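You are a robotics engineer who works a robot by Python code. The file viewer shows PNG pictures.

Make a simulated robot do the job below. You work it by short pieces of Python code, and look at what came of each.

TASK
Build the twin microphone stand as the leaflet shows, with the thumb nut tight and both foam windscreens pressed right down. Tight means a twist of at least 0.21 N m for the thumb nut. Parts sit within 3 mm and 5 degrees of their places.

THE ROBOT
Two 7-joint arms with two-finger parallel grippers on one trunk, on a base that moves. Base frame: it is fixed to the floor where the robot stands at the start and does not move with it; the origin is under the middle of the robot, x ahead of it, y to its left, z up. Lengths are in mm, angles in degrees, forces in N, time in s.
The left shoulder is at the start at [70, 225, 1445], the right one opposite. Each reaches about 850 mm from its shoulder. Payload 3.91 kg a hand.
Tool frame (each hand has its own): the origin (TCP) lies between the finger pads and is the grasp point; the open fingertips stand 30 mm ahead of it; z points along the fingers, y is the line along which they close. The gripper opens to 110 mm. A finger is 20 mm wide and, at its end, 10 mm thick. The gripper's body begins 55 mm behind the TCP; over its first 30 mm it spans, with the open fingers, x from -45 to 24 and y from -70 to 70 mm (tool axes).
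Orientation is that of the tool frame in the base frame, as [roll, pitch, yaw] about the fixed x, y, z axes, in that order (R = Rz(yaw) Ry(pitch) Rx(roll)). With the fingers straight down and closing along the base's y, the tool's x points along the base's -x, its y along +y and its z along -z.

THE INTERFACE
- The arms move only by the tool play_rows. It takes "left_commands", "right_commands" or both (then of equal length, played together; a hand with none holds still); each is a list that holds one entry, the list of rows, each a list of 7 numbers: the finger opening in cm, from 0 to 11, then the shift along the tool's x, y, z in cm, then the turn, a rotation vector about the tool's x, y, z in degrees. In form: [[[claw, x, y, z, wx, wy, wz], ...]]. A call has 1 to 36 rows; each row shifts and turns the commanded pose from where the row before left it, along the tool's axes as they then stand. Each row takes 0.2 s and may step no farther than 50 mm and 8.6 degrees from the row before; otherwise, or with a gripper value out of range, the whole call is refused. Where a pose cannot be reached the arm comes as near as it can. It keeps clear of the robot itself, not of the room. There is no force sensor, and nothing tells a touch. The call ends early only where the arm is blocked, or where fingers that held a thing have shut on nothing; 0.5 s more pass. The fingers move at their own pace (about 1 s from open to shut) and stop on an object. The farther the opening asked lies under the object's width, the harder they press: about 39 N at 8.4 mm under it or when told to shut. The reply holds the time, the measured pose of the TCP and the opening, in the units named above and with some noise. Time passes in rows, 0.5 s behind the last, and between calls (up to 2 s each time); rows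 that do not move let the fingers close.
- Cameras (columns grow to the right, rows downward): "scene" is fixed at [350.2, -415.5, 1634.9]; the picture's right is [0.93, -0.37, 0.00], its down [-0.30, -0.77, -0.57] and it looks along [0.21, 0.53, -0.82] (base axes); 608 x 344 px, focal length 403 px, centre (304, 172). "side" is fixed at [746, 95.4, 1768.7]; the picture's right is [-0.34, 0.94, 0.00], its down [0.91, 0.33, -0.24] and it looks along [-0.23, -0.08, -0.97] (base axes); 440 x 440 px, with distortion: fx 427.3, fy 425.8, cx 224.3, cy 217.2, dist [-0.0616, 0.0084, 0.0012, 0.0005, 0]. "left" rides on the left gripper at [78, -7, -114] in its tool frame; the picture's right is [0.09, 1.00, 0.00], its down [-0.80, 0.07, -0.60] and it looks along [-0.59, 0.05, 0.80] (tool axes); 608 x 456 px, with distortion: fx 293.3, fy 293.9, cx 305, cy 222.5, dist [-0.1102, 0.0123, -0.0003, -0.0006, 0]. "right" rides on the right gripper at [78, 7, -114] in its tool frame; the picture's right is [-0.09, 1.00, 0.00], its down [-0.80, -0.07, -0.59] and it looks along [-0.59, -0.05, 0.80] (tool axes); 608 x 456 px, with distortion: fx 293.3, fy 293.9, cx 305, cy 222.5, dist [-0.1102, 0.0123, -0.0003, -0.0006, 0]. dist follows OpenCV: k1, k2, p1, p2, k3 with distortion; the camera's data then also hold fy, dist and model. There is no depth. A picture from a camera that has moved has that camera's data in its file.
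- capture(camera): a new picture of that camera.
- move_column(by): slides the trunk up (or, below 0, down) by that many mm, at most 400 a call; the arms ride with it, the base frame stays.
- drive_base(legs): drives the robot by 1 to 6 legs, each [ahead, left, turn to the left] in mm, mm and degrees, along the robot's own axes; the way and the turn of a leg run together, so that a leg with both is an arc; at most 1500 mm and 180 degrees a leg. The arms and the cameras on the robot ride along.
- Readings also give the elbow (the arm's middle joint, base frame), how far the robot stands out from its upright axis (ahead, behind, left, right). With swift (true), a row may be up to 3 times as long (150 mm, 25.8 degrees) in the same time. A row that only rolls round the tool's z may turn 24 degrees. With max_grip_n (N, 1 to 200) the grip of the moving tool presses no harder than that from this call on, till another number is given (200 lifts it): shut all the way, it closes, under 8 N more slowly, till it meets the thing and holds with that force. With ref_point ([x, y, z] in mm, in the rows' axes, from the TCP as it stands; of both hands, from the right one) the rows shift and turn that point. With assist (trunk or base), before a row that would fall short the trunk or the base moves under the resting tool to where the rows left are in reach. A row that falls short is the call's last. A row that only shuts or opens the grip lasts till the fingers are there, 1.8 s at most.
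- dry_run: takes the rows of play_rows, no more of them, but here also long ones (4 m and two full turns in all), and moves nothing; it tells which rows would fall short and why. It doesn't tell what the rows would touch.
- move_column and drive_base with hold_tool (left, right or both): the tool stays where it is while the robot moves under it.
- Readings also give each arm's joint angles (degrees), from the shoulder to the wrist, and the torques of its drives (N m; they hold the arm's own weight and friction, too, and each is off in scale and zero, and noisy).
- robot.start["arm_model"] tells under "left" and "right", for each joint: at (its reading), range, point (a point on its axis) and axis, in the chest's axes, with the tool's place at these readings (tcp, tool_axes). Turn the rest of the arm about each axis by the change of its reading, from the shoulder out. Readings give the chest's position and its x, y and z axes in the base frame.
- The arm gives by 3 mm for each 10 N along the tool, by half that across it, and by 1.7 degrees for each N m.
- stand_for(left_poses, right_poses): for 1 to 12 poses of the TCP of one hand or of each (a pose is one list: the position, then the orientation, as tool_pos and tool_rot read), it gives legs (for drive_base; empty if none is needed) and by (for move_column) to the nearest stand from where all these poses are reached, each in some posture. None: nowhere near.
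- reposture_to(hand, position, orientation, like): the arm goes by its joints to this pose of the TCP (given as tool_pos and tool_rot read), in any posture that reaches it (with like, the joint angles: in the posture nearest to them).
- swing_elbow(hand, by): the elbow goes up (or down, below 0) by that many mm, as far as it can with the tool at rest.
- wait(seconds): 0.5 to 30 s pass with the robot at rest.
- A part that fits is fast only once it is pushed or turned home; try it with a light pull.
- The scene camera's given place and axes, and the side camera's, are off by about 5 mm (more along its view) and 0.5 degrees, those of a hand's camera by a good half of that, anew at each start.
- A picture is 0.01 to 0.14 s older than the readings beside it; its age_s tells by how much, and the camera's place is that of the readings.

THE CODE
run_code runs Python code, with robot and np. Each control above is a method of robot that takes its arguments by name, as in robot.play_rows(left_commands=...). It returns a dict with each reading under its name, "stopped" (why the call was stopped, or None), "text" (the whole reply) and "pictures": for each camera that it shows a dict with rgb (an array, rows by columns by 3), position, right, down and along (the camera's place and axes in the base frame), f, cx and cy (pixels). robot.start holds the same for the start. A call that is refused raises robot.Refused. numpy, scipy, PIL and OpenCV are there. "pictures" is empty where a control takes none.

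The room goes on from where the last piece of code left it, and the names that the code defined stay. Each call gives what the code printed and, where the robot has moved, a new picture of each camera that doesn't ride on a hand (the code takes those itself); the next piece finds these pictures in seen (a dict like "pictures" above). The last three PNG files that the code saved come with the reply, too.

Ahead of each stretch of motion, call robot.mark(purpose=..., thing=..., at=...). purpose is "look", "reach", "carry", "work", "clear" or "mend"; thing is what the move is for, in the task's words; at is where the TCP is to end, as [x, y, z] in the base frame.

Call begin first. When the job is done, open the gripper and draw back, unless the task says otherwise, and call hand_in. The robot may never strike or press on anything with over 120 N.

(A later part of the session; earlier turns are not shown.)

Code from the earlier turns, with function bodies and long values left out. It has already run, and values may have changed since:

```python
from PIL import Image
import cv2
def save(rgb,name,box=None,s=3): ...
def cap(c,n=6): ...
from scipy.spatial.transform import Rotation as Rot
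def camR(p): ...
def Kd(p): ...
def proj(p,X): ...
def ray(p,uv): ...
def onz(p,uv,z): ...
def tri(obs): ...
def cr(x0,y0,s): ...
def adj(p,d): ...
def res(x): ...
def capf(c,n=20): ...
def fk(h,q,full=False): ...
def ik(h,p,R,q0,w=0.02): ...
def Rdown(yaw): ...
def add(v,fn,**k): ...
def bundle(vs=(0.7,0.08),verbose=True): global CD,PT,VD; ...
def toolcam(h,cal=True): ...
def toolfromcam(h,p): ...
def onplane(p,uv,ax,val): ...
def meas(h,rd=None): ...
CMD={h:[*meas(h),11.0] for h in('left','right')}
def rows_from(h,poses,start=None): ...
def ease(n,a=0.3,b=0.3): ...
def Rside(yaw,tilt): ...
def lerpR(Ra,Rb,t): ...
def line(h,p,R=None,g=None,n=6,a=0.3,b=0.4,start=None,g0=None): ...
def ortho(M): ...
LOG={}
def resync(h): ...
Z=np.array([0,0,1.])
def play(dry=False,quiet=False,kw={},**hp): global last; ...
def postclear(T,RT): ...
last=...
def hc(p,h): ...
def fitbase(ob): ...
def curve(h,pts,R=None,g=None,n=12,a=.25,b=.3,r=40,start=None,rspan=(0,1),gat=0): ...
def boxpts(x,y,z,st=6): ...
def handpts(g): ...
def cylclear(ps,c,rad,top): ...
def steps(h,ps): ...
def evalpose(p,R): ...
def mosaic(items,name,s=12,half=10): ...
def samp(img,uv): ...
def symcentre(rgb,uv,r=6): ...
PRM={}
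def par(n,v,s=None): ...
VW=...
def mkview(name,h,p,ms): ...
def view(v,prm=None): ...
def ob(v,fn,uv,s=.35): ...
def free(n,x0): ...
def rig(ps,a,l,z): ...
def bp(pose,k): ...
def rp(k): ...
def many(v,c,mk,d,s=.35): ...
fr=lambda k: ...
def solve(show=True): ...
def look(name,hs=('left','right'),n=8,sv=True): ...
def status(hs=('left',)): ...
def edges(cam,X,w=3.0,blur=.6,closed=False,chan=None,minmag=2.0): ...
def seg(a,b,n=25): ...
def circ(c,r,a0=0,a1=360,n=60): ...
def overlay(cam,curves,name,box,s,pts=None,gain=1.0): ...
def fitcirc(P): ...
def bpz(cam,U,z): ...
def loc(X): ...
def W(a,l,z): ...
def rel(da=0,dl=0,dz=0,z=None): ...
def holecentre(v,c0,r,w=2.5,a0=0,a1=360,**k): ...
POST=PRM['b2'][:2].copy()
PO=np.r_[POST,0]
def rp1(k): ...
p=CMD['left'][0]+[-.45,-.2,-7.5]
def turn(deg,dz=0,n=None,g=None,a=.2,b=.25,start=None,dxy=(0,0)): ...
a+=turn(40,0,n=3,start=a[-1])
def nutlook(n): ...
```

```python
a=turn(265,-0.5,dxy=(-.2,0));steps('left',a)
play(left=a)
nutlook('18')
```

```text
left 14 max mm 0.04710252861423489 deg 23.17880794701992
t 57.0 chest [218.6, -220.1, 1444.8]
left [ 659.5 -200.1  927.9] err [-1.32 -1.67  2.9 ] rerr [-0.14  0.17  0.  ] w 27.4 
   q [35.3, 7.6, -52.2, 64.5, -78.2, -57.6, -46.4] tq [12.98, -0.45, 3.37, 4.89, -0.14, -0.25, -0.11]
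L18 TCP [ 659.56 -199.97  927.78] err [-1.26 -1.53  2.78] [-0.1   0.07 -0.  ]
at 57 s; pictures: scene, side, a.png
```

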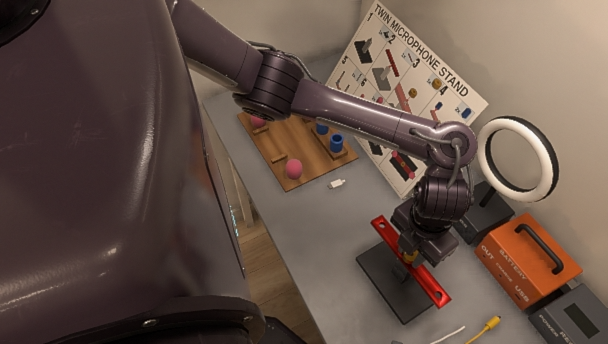

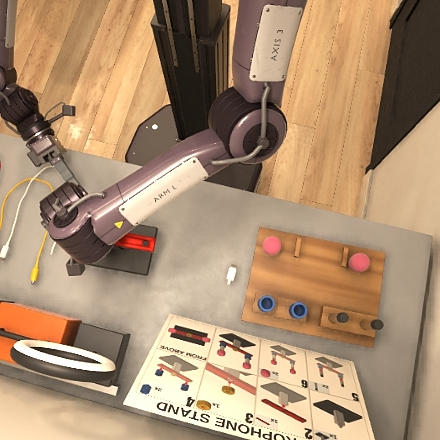

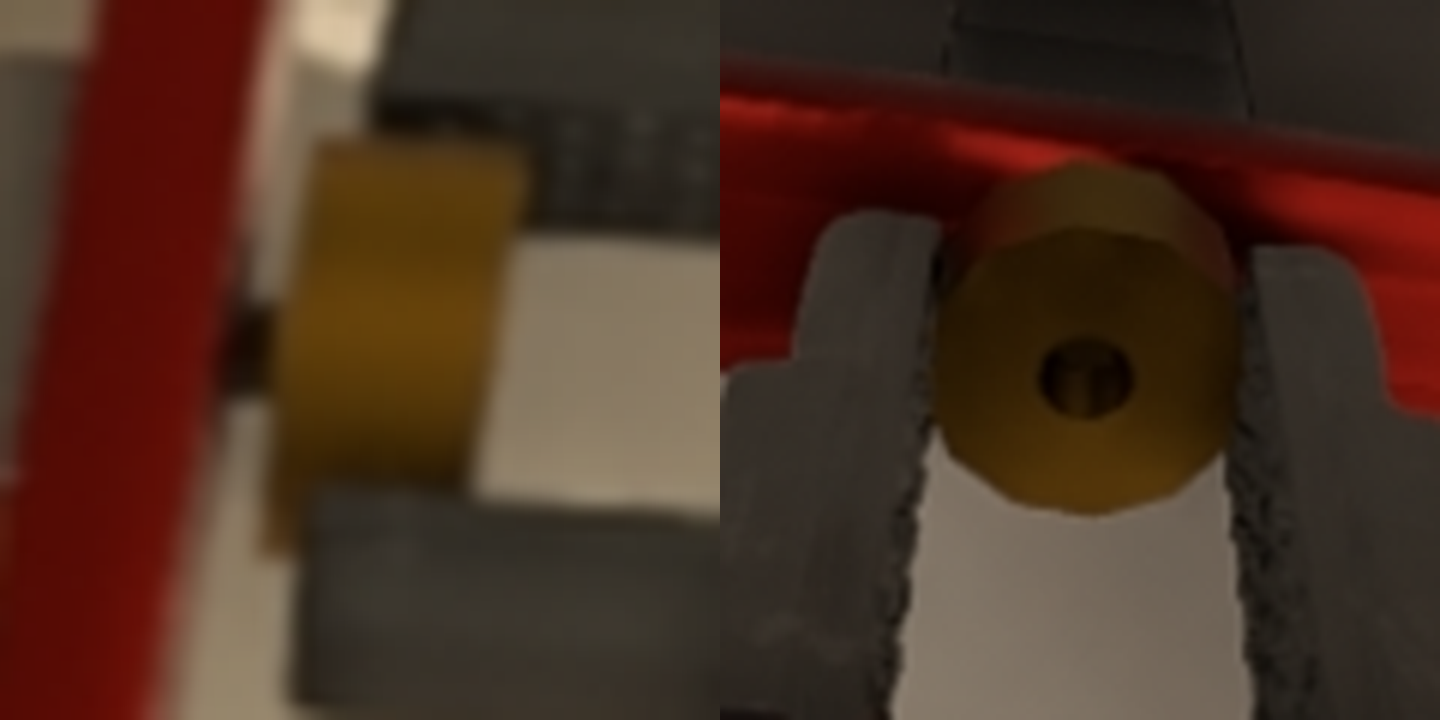

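```python
a=turn(110,-0.4);steps('left',a)
play(left=a)
nutlook('19')
def nutgap(n,show=False):
    c=view('R'+n);im=c['rgb'].astype(float);out=[]
    sd_=np.cross(Z,PO-c['position']*[1,1,0]);sd_/=np.linalg.norm(sd_)
    zz=np.arange(872,915,.1)
    for off in(-9,9):
        uv=proj(c,PO+sd_*off+zz[:,None]*Z);b=samp(im[...,2],uv);g=np.gradient(cv2.GaussianBlur(b[:,None],(0,0),4)[:,0])
        m=(zz>884);i1=np.argmax(g*m*(zz<896));i2=np.argmin(g*(zz>zz[i1])*(zz<908));out.append((round(zz[i1],1),round(zz[i2],1),round(b[(zz>886)&(zz<906)].sum()*.1)))
    return out
for n in('15','16','17','18','19'): print(n,np.array(nutgap(n)).tolist(),VW['L'+n][1]['T'][2].round(1))
```

```text
left 6 max mm 0.08113590263690183 deg 22.31237322515216
t 58.8 chest [220.0, -218.3, 1445.2]
left [ 660.3 -198.3  929.3] err [-0.52  0.13  4.7 ] rerr [-0.09  0.11 -0.3 ] w 27.4 
   q [49.5, 11.5, -77.4, 66.1, -73.7, -36.6, -142.9] tq [13.41, -1.01, 4.62, 3.74, -0.18, 0.09, -0.15]
L19 TCP [ 660.17 -198.17  929.05] err [-0.65  0.26  4.45] [-0.14  0.12 -0.3 ]
15 [[889.3, 904.0, 1480.0], [890.1, 903.8, 1229.0]] 937.7
16 [[891.5, 895.6, 853.0], [890.2, 895.6, 645.0]] 930.8
17 [[892.5, 896.5, 607.0], [891.2, 896.4, 760.0]] 930.5
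18 [[890.8, 895.5, 565.0], [891.4, 895.5, 456.0]] 927.8
19 [[890.6, 895.2, 454.0], [891.5, 895.1, 680.0]] 929.1
at 59 s; pictures: scene, side, a.png
```

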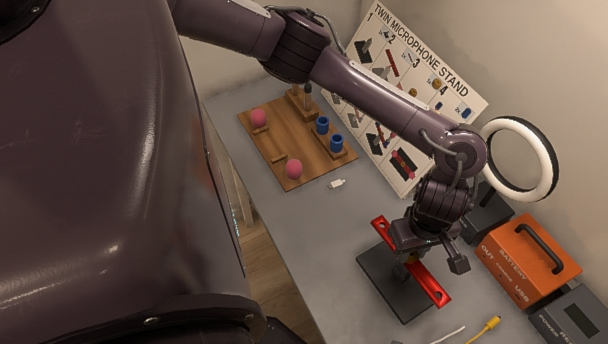

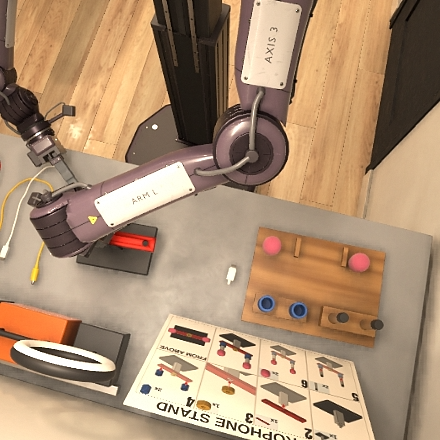

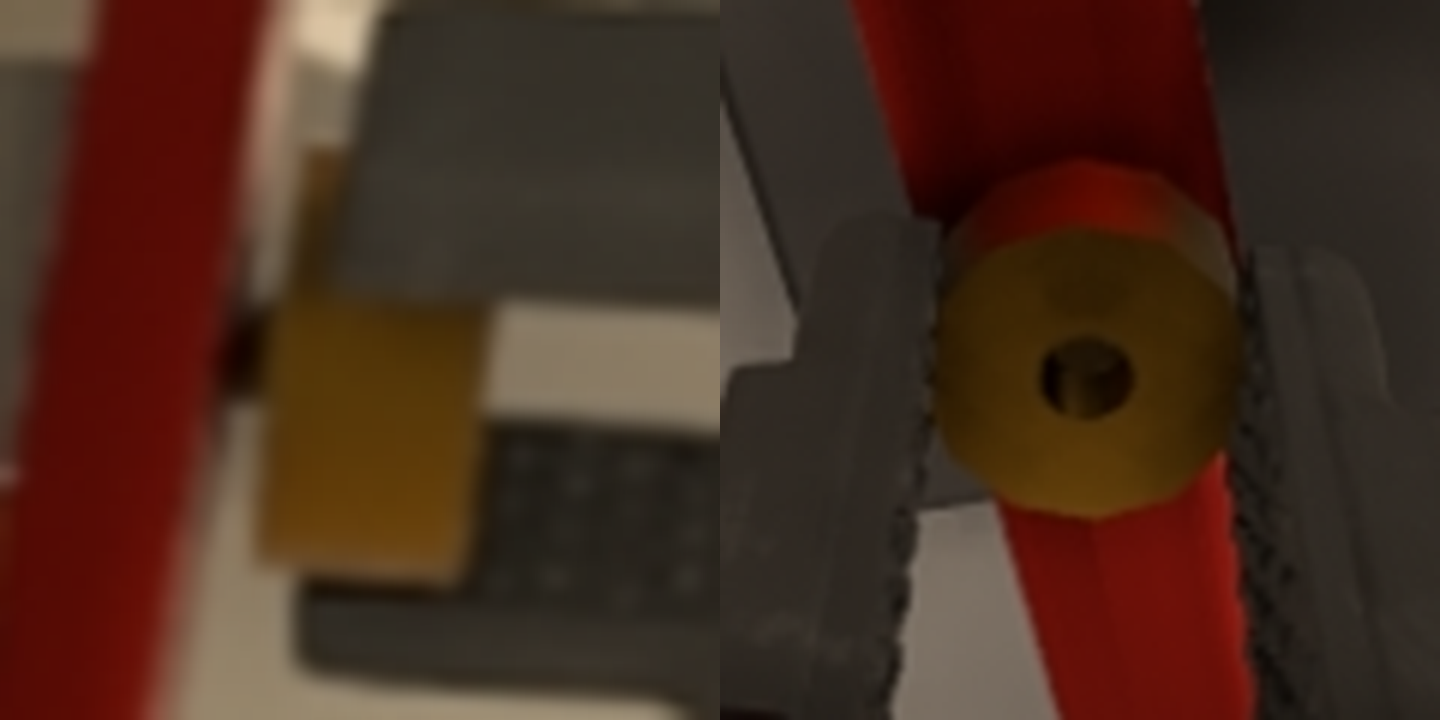

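```python
def rewind(deg,up):
    st=(CMD['left'][0]+Z*up,CMD['left'][1],4.0)
    a=[st]+turn(-deg,0,start=st,a=.12,b=.15)
    a+=[(a[-1][0],a[-1][1],0.0)]
    return play(dry=True,left=a) and play(left=a)
ok=rewind(420,3.0)
nutlook('20');print(np.array(nutgap('20')).tolist())
```

```text
every row is in reach
t 64.0 chest [219.1, -219.7, 1443.8]
left [ 658.9 -199.4  929.6] err [-1.92 -0.97  2.  ] rerr [-0.04 -0.22 -0.4 ] w 28.5 
   q [8.5, -7.6, -33.4, 76.7, 37.6, -87.2, 139.1] tq [11.38, -5.21, 0.58, 8.46, -0.04, 0.27, -0.08]
L20 TCP [ 658.83 -199.25  929.41] err [-1.99 -0.81  1.81] [-0.02 -0.15 -0.3 ]
[[892.2, 895.3, 702.0], [891.3, 895.1, 408.0]]
at 64 s; pictures: scene, side, a.png
```

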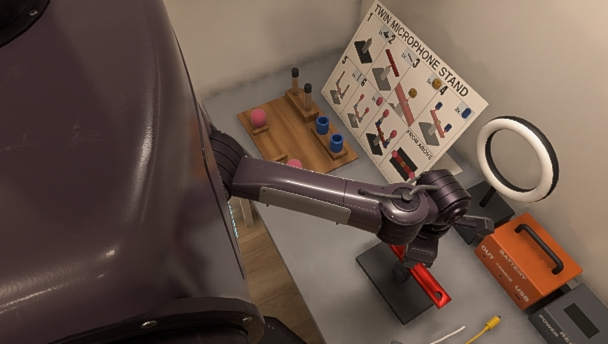

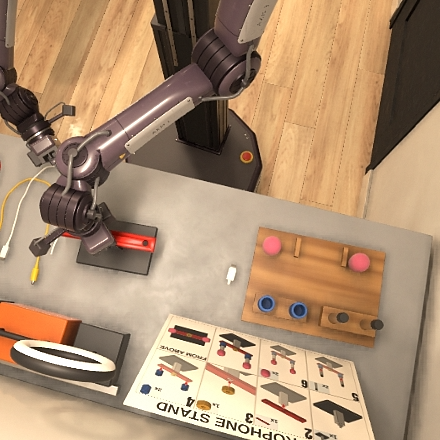

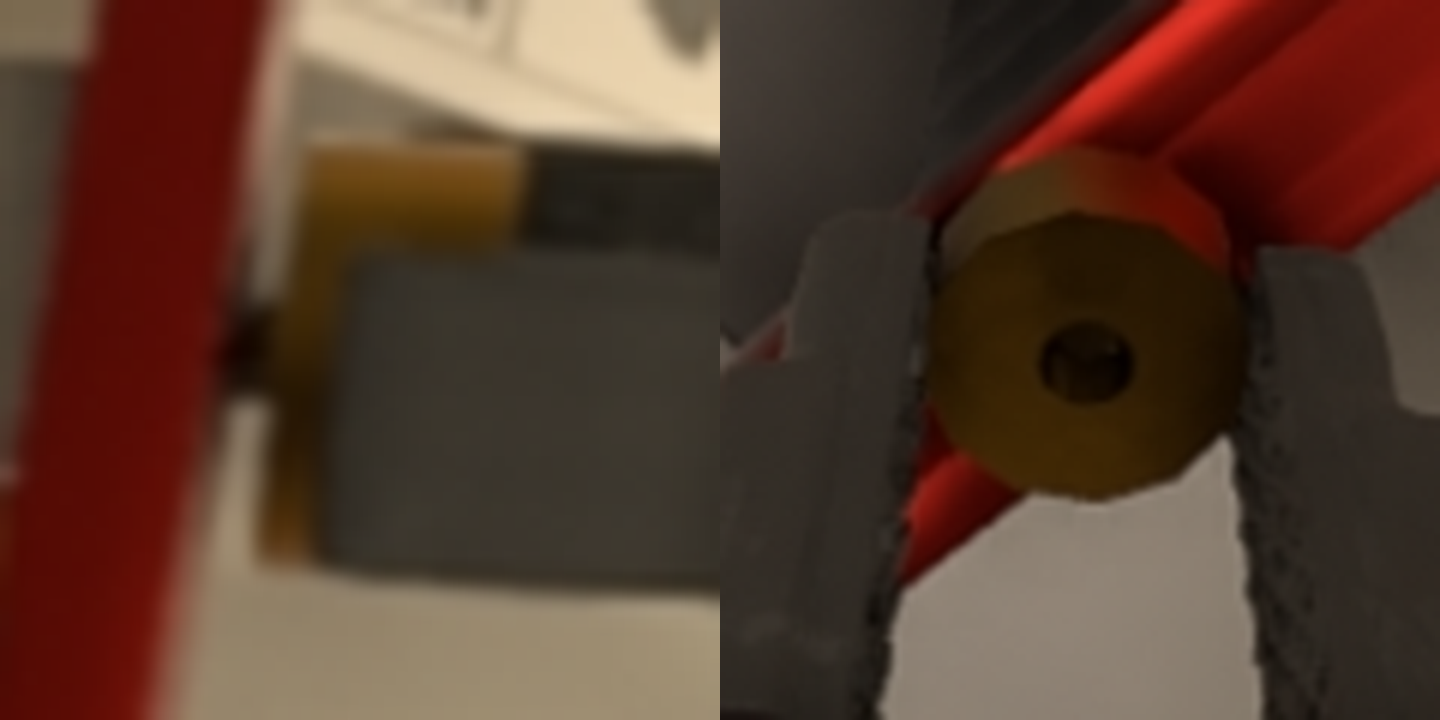

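```python
a=turn(425,-2.2,a=.15,b=.15);steps('left',a)
if play(dry=True,left=a): play(left=a)
nutlook('21');print(np.array(nutgap('21')).tolist())
```

```text
left 21 max mm 0.11791730474737959 deg 22.779479326186923
every row is in reach
t 68.6 chest [221.9, -219.6, 1444.8]
left [ 658.8 -199.6  928.1] err [-2.02 -1.17  2.7 ] rerr [-0.27  0.16 -0.5 ] w 27.3 
   q [50.6, 11.8, -79.3, 66.7, -73.2, -35.2, -146.9] tq [13.39, -0.32, 4.61, 3.65, -0.81, 0.05, -0.11]
L21 TCP [ 659.07 -199.44  927.95] err [-1.75 -1.01  2.55] [-0.24  0.13 -0.48]
[[891.8, 894.0, 280.0], [891.2, 893.8, 527.0]]
at 69 s; pictures: scene, side, a.png
```

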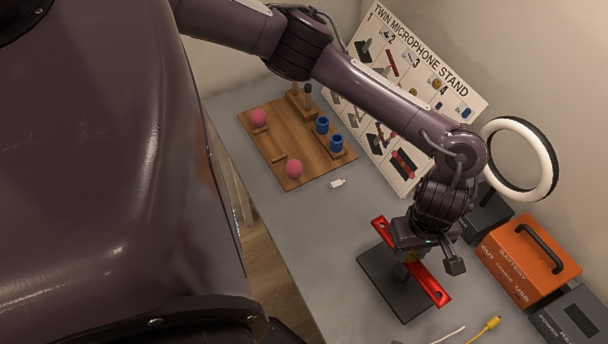

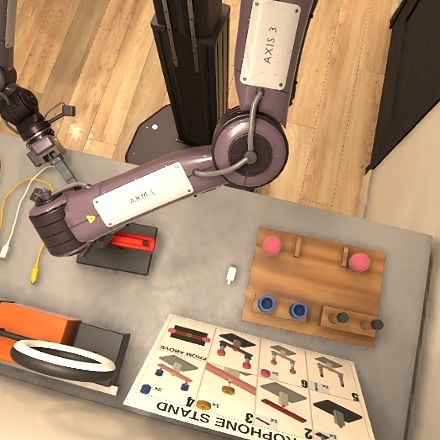

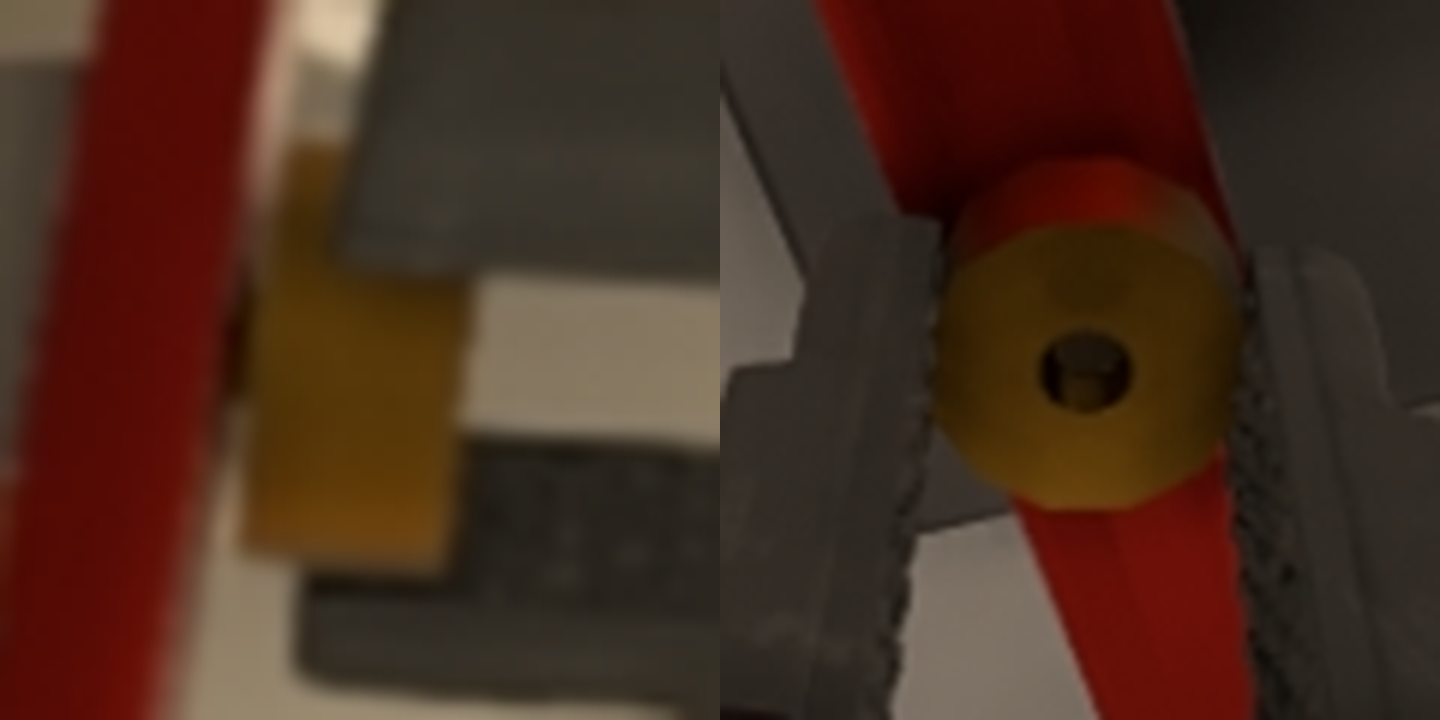

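```python
def rewind(deg,up,F):
    st=(CMD['left'][0]+Z*up,CMD['left'][1],4.0)
    a=[st]+turn(-deg,0,start=st,a=.12,b=.15)
    a+=[(a[-1][0],a[-1][1],0.0)]
    return play(left=a,kw=dict(max_grip_n=F))
if rewind(409,0.2,16):
    a=turn(405,-2.0,a=.15,b=.15)
    play(left=a)
nutlook('22');print(np.array(nutgap('22')).tolist())
```

```text
t 74.9 chest [219.4, -218.7, 1445.5]
left [ 658.3 -199.6  928. ] err [-2.52 -1.17  2.4 ] rerr [-0.08 -0.06  0.  ] w 27.5 
   q [8.1, -7.3, -32.8, 77.0, 33.7, -87.0, 126.7] tq [8.08, -5.04, -0.96, 7.54, 0.01, -0.53, -0.03]
t 79.4 chest [221.5, -218.7, 1444.4]
left [ 659.3 -198.6  926.7] err [-1.52 -0.17  3.1 ] rerr [-0.08  0.11 -0.3 ] w 27.5 
   q [50.5, 11.7, -79.3, 66.5, -73.1, -35.3, -142.8] tq [13.28, -0.26, 4.36, 3.88, -0.87, 0.12, -0.14]
L22 TCP [ 659.41 -198.48  926.65] err [-1.4  -0.05  3.05] [-0.13  0.04 -0.24]
[[889.3, 907.0, 129.0], [895.9, 904.7, 472.0]]
at 79 s; pictures: scene, side, a.png
```

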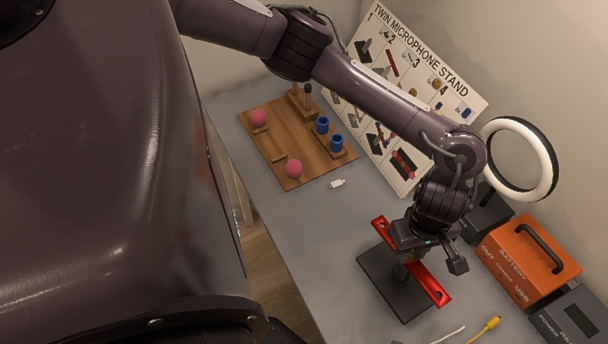

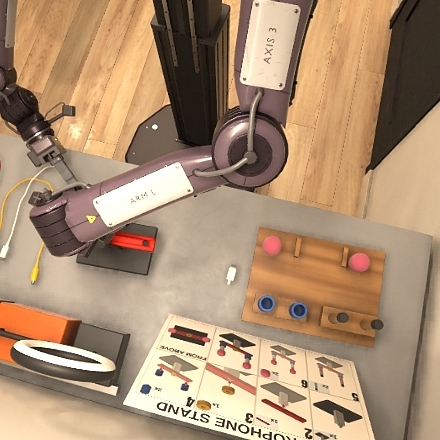

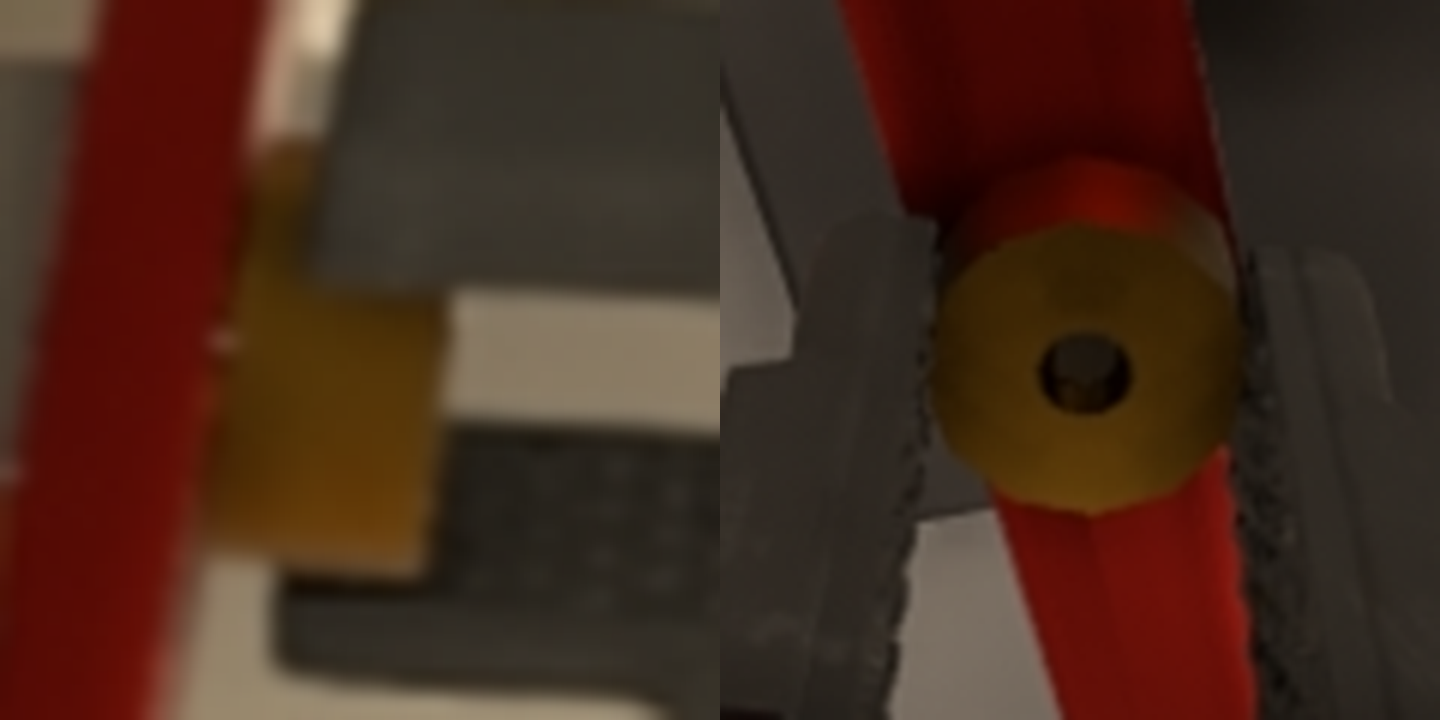

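```python
TQ=[]
def tstep(deg,dz=None):
    ok=play(left=turn(deg,-deg/360*1.5 if dz is None else dz,n=int(np.ceil(deg/16))),quiet=True)
    e=Rot.from_matrix(meas('left')[1]@CMD['left'][1].T).as_rotvec(degrees=True)[2]
    TQ.append((last['left_tool_rot'][2],last['left_joint torques'][6],round(e,2),last['left_gripper_width'],last['left_tool_pos'][2]));print(last['time'],TQ[-1],last['left_joint angles'][4:]);return ok
if rewind(405,0.8,16):
    w0=last['left_gripper_width']
    for i in range(9):
        if not tstep(30) or TQ[-1][1]<-0.24 or TQ[-1][3]>w0+1.0: break
nutlook('23')
```

```text
t 85.6 chest [220.0, -219.6, 1445.3]
left [ 658.  -198.2  926.4] err [-2.82  0.23  2.  ] rerr [-0.14  0.02 -0.3 ] w 27.5 
   q [7.7, -6.4, -32.3, 77.8, 27.5, -87.2, 132.0] tq [10.33, -6.52, -0.78, 8.36, -0.05, 0.0, -0.02]
86.4 (-83.0, -0.13, np.float64(0.0), 27.5, 926.0) [14.1, -87.6, 113.9]
87.1 (-113.2, -0.13, np.float64(-0.2), 27.5, 927.2) [0.4, -87.7, 95.3]
88.0 (-143.3, -0.14, np.float64(-0.3), 27.5, 927.1) [-13.2, -87.5, 77.1]
89.0 (-173.6, -0.13, np.float64(-0.6), 27.5, 926.8) [-27.0, -86.9, 59.0]
89.7 (156.7, -0.14, np.float64(-0.3), 27.5, 926.7) [-44.7, -85.3, 45.5]
90.5 (126.9, -0.11, np.float64(-0.1), 27.5, 925.9) [-57.7, -83.1, 29.0]
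91.5 (96.5, -0.16, np.float64(-0.5), 27.5, 925.8) [-70.0, -77.2, 14.6]
92.6 (66.9, -0.31, np.float64(-0.1), 29.0, 926.9) [-75.5, -69.2, -3.7]
L23 TCP [ 659.56 -198.49  926.57] err [-1.26 -0.06  3.17] [-0.17 -0.2  -0.09]
at 93 s; pictures: scene, side, a.png
```

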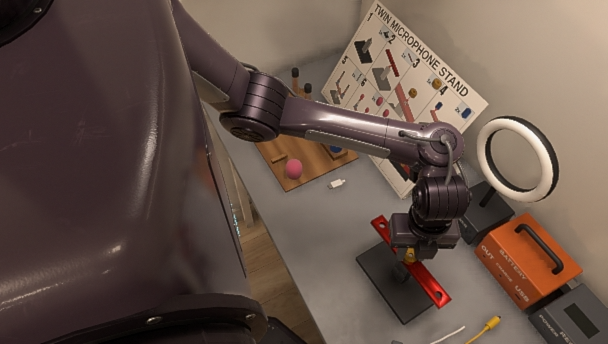

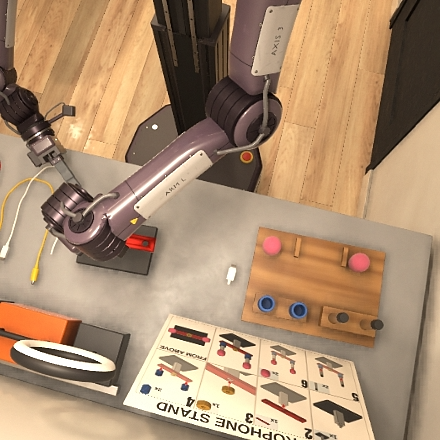

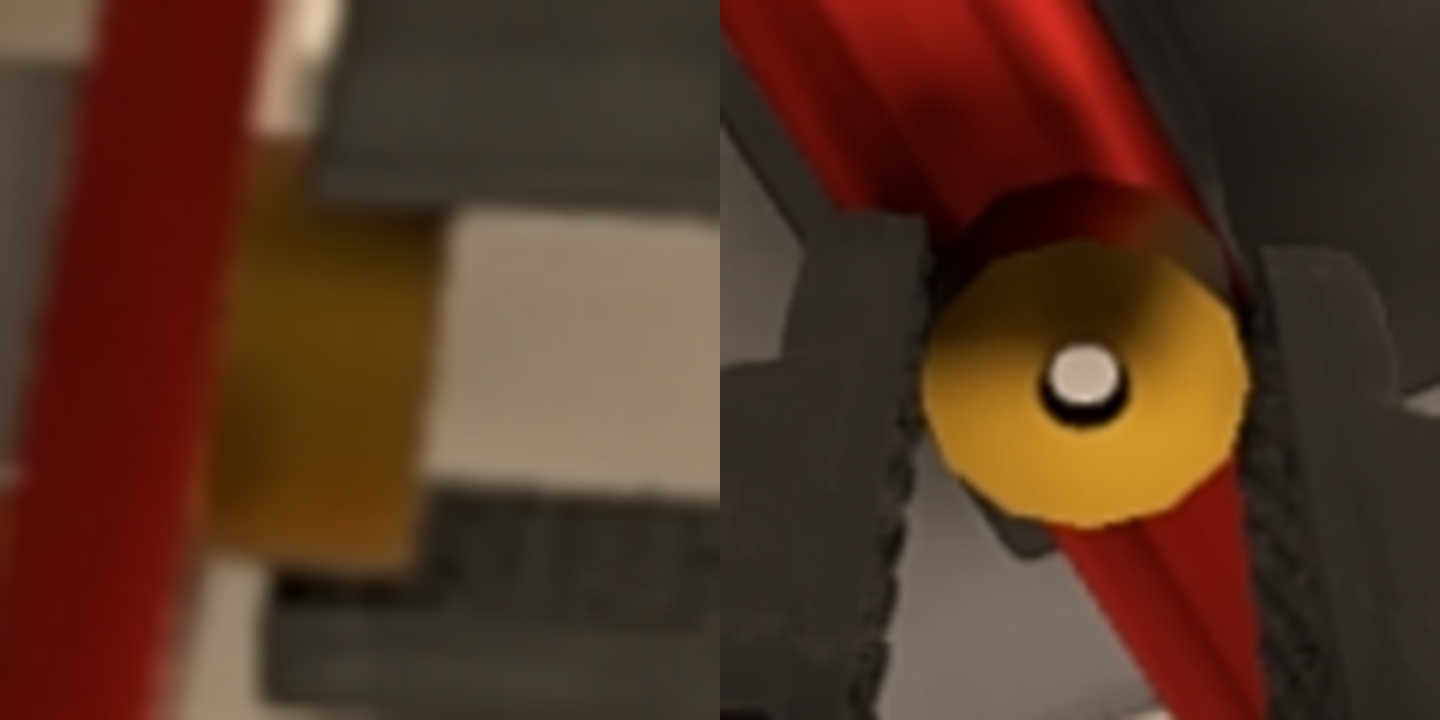

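```python
a=[tuple(CMD['left'])]+turn(8,0,n=2)
play(left=a,kw=dict(max_grip_n=36))
for i in range(5):
    if last['left_joint torques'][6]<-0.47: break
    tstep(7,0)
nutlook('24')
```

```text
t 93.5 chest [221.4, -219.6, 1446.4]
left [ 658.5 -199.7  926.1] err [-2.32 -1.27  2.7 ] rerr [-0.02 -0.22  0.5 ] w 29.1 
   q [28.9, 4.9, -41.8, 65.0, -76.1, -67.3, -8.9] tq [11.57, -1.86, 1.91, 5.84, -0.75, 0.06, -0.43]
94.1 (52.0, -0.26, np.float64(-0.0), 29.1, 926.0) [-76.5, -65.2, -14.4]
94.6 (44.6, -0.15, np.float64(-0.4), 28.5, 925.8) [-76.8, -63.3, -19.8]
95.2 (37.3, 0.05, np.float64(-0.7), 27.6, 925.6) [-77.0, -61.4, -25.5]
95.7 (31.5, -0.49, np.float64(0.5), 26.9, 925.6) [-77.1, -59.8, -30.2]
L24 TCP [ 659.66 -199.2   925.55] err [-1.16 -0.76  2.15] [-0.09 -0.22  0.53]
at 96 s; pictures: scene, side, a.png
```

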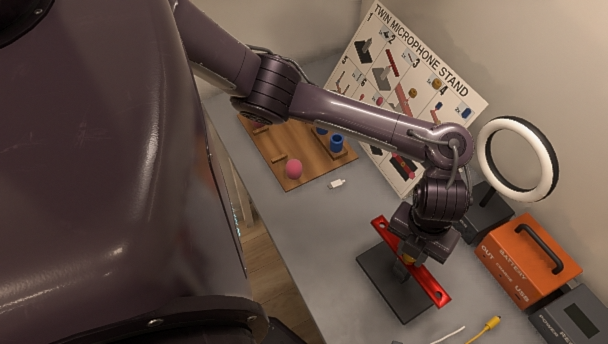

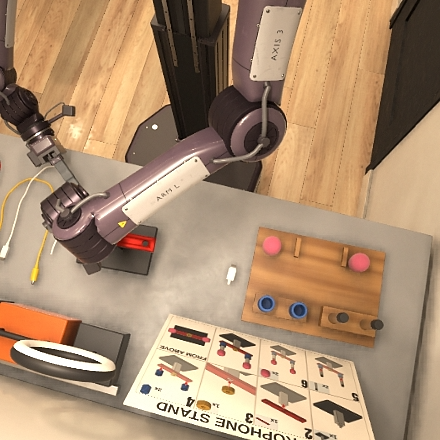

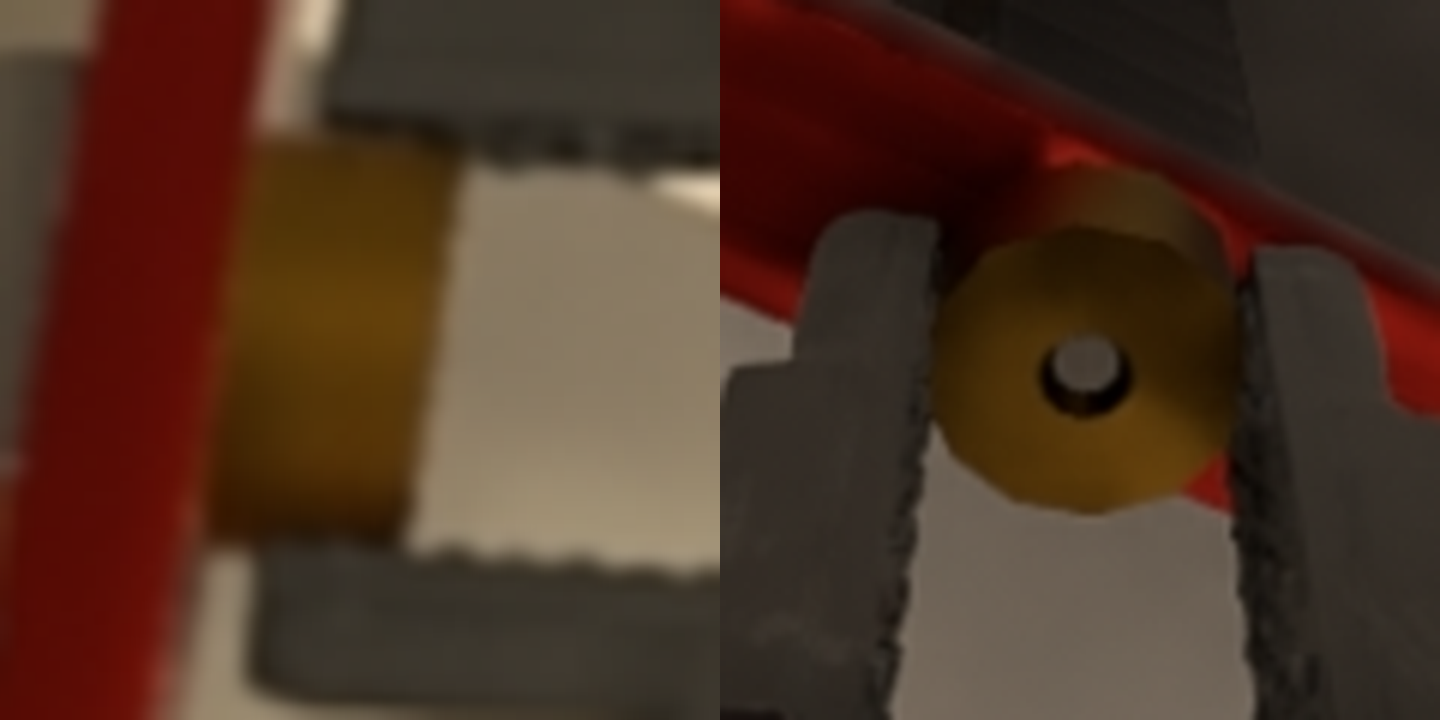

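```python
CA=PRM['clipA'][:2].copy();print(PRM['clipA'],PRM['clipB'],PRM['micA'],PRM['micB'])
st=(CMD['left'][0]+Z*1,CMD['left'][1],5.0)
a=[st]+curve('left',[st[0]*[1,1,0]+Z*975,[*CA,925],[*CA,885]],Rdown(100),n=16,a=.25,b=.3,r=[25,35],start=st,rspan=(.08,.92))
steps('left',a);print(cylclear(a,PRM['micA'],12,903).min())
if play(dry=True,left=a):
    robot.mark(purpose='reach',thing='first blue microphone clip',at=[*map(float,CA),885.])
    play(left=a,kw=dict(max_grip_n=200))
look('25')
```

```text
[672.22 165.21 845.74] [662.7  235.54 842.35] [652.   313.95 901.18] [641.68 381.3  903.47]
left 17 max mm 35.55817980322135 deg 6.703715218405114
87.0
every row is in reach
t 100.5 chest [220.7, -217.1, 1446.7]
left [670.5 163.7 885.8] err [-1.72 -1.51  0.8 ] rerr [-0.12  0.08 -0.  ] w 50.2 
   q [44.4, 50.7, -75.3, 64.8, -57.5, -14.8, 15.8] tq [13.4, 7.85, 6.34, 1.53, -0.14, -0.2, -0.03]
L25 TCP [670.6  163.86 885.68] err [-1.63 -1.35  0.68] [-0.09  0.06  0.07]
at 100 s; pictures: scene, side, left.png, right.png
```

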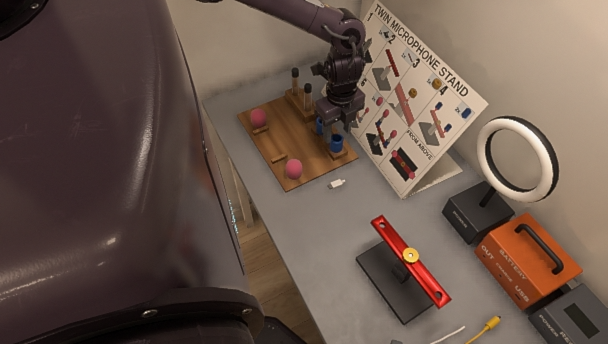

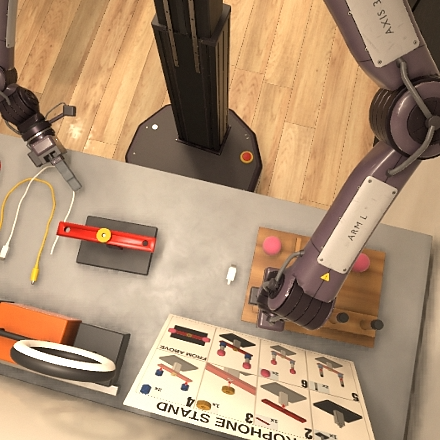

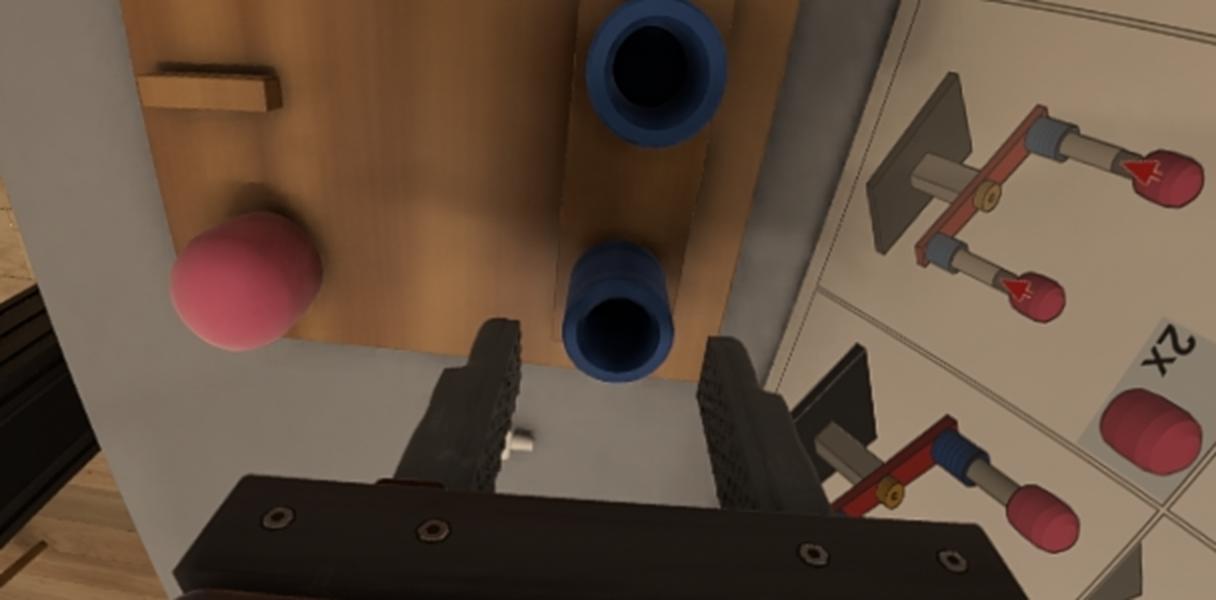

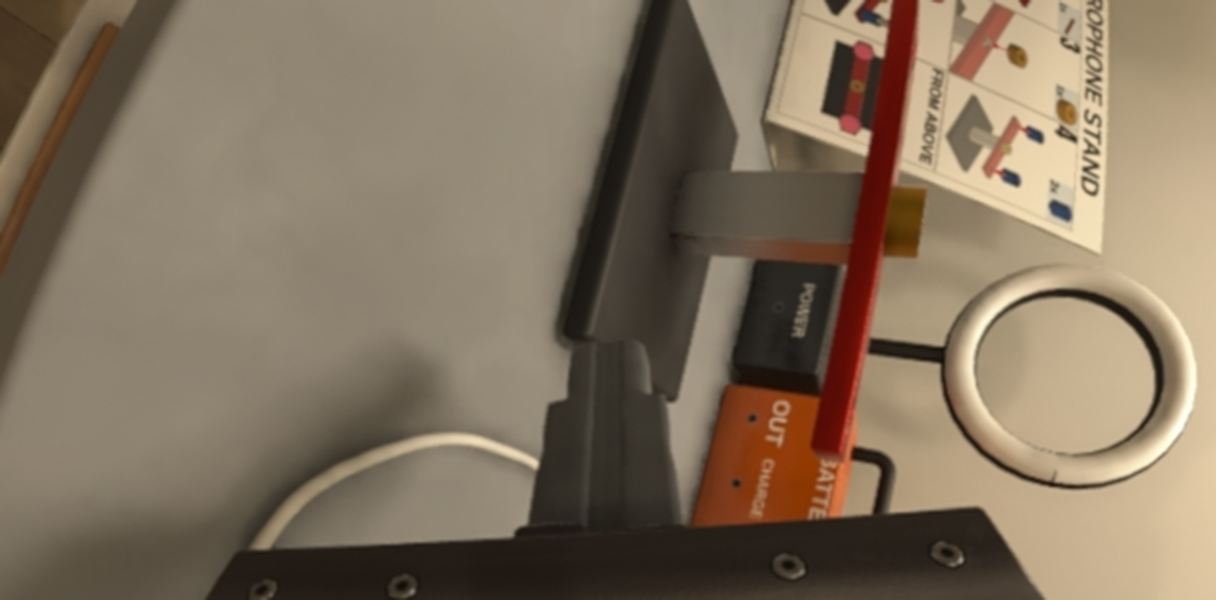

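```python
print(last['left_elbow'],last['stands out'])
for z in(841,843,845):
    for k in('clipA','clipB'):
        c0=np.r_[PRM[k][:2],z]
        print(z,k,'in',holecentre('L25',c0,12.5,chan=[0,0,1])[1],'out',holecentre('L25',c0,17,a0=195,a1=365,chan=[-1,0,1])[1],'L1 in',holecentre('L1',c0,12.5,w=2,chan=[0,0,1])[1])
c=view('L25')
fA=holecentre('L25',np.r_[CA,843],12.5,chan=[0,0,1])[1];fB=holecentre('L25',np.r_[PRM['clipB'][:2],843],12.5,chan=[0,0,1])[1]
overlay(c,[circ([*fA[:2],843],fA[2]),circ([*fA[:2],843],17),circ([*fA[:2],803.5],17),circ([*fB[:2],843],fB[2])],'a.png',(260,0,380,200),6,gain=2)
```

```text
[432.1, 225.9, 1303.5] [515.0, 265.0, 516.0, 377.0]
841 clipA in [672.56 163.62  12.59   0.11] out [672.35 164.37  16.95   0.06] L1 in [673.   165.35  12.5    0.08]
841 clipB in [662.82 234.    12.72   0.03] out [662.72 234.1   17.13   0.04] L1 in [663.57 235.46  12.14   0.13]
843 clipA in [672.3  164.56  12.43   0.09] out [672.08 165.29  16.73   0.06] L1 in [672.71 165.23  12.41   0.09]
843 clipB in [662.66 234.07  12.57   0.02] out [662.57 234.17  16.91   0.03] L1 in [663.33 234.91  12.07   0.11]
845 clipA in [672.01 165.52  12.29   0.11] out [671.8  166.24  16.53   0.06] L1 in [672.41 165.13  12.34   0.08]
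845 clipB in [662.5  234.15  12.41   0.02] out [662.42 234.25  16.7    0.04] L1 in [663.1  234.35  11.99   0.13]
at 100 s; pictures: a.png
```

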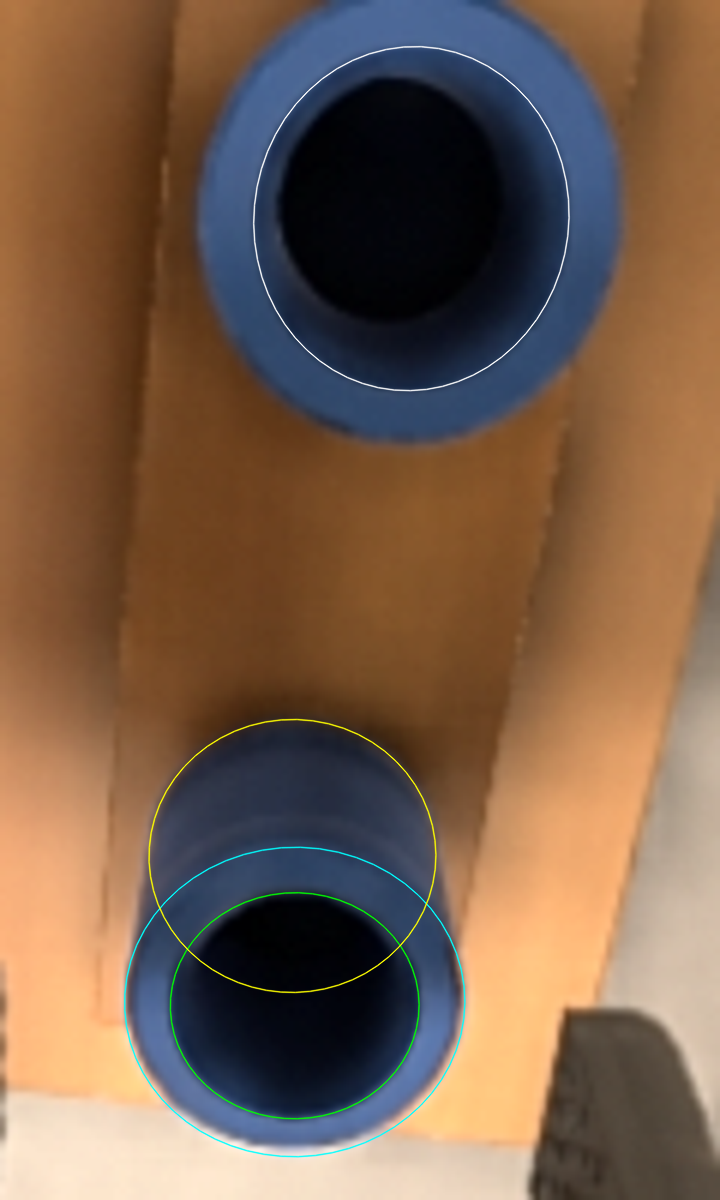

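```python
CA=np.array([672.3,164.7])
a=curve('left',[[673.7,166.0,868],[673.7,166.0,846.2]],n=5,a=.25,b=.55,r=6);a+=[(a[-1][0],a[-1][1],0.0)]
robot.mark(purpose='reach',thing='first blue microphone clip',at=[*map(float,CA),847.])
play(left=a)
look('26',('left',))
def intool(v,X): q=VW[v][1];return q['R'].T@(np.array(X)-q['T'])
uv,f=holecentre('L26',np.r_[CA,843.3],12.4,chan=[0,0,1]);CT=intool('L26',[*f[:2],843.3]);print(uv,f,CT)
```

```text
t 102.6 chest [220.7, -217.2, 1446.7]
left [673.9 164.4 848.1] err [ 0.2 -1.6  1.9] rerr [-0.23  0.16  0.1 ] w 32.8 
   q [42.9, 44.9, -76.7, 54.6, -53.3, -12.6, 11.4] tq [13.53, 7.31, 5.32, 1.41, -0.09, -0.15, -0.08]
L26 TCP [673.64 164.57 847.91] err [-0.06 -1.43  1.71] [-0.23  0.18  0.09]
[305.91 203.31] [673.64 164.51  12.51   0.07] [-0.04  0.    4.61]
at 103 s; pictures: scene, side, left.png
```

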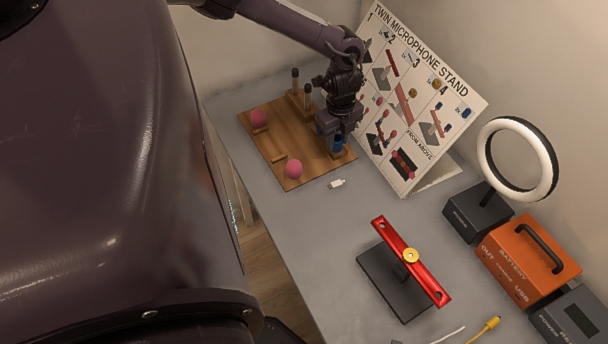

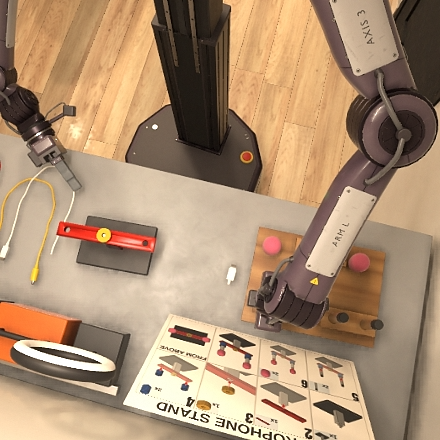

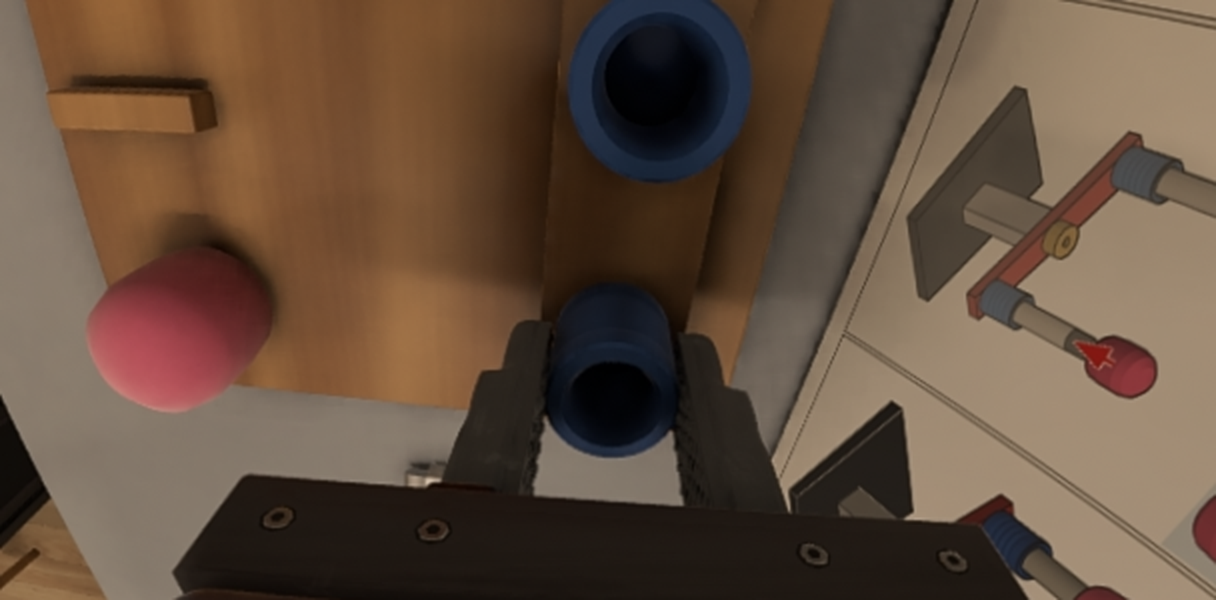

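```python
HM=rp1('h-')(PRM);HP=rp1('h+')(PRM);print(HM,HP)
OFF=np.array([1.6,1.2])
a=curve('left',[[*(CMD['left'][0][:2]-[.6,0]),935],[665,-20,1005],[*(HM[:2]+OFF),1005],[*(HM[:2]+OFF),988]],Rdown(100),n=21,a=.3,b=.3,r=[50,70,16])
steps('left',a)
if play(dry=True,left=a):
    robot.mark(purpose='carry',thing='first blue clip, into the bar\'s right-hand hole',at=[*map(float,HM[:2]),988.])
    play(left=a)
look('27')
```

```text
[ 673.52 -283.21  890.76] [ 643.97 -116.07  890.76]
left 21 max mm 35.30046471109295 deg 4.5038311450561845e-15
every row is in reach
t 108.0 chest [221.0, -219.4, 1445.1]
left [ 673.4 -282.5  990.8] err [-1.72 -0.49  2.8 ] rerr [-0.1  -0.02  0.1 ] w 32.8 
   q [71.5, -3.1, -101.9, 62.6, -71.5, -11.6, 75.6] tq [16.8, -1.38, 7.26, 1.75, -0.01, -0.11, -0.14]
L27 TCP [ 673.15 -282.39  990.71] err [-1.98 -0.38  2.71] [-0.09 -0.02  0.13]
at 108 s; pictures: scene, side, left.png, right.png
```

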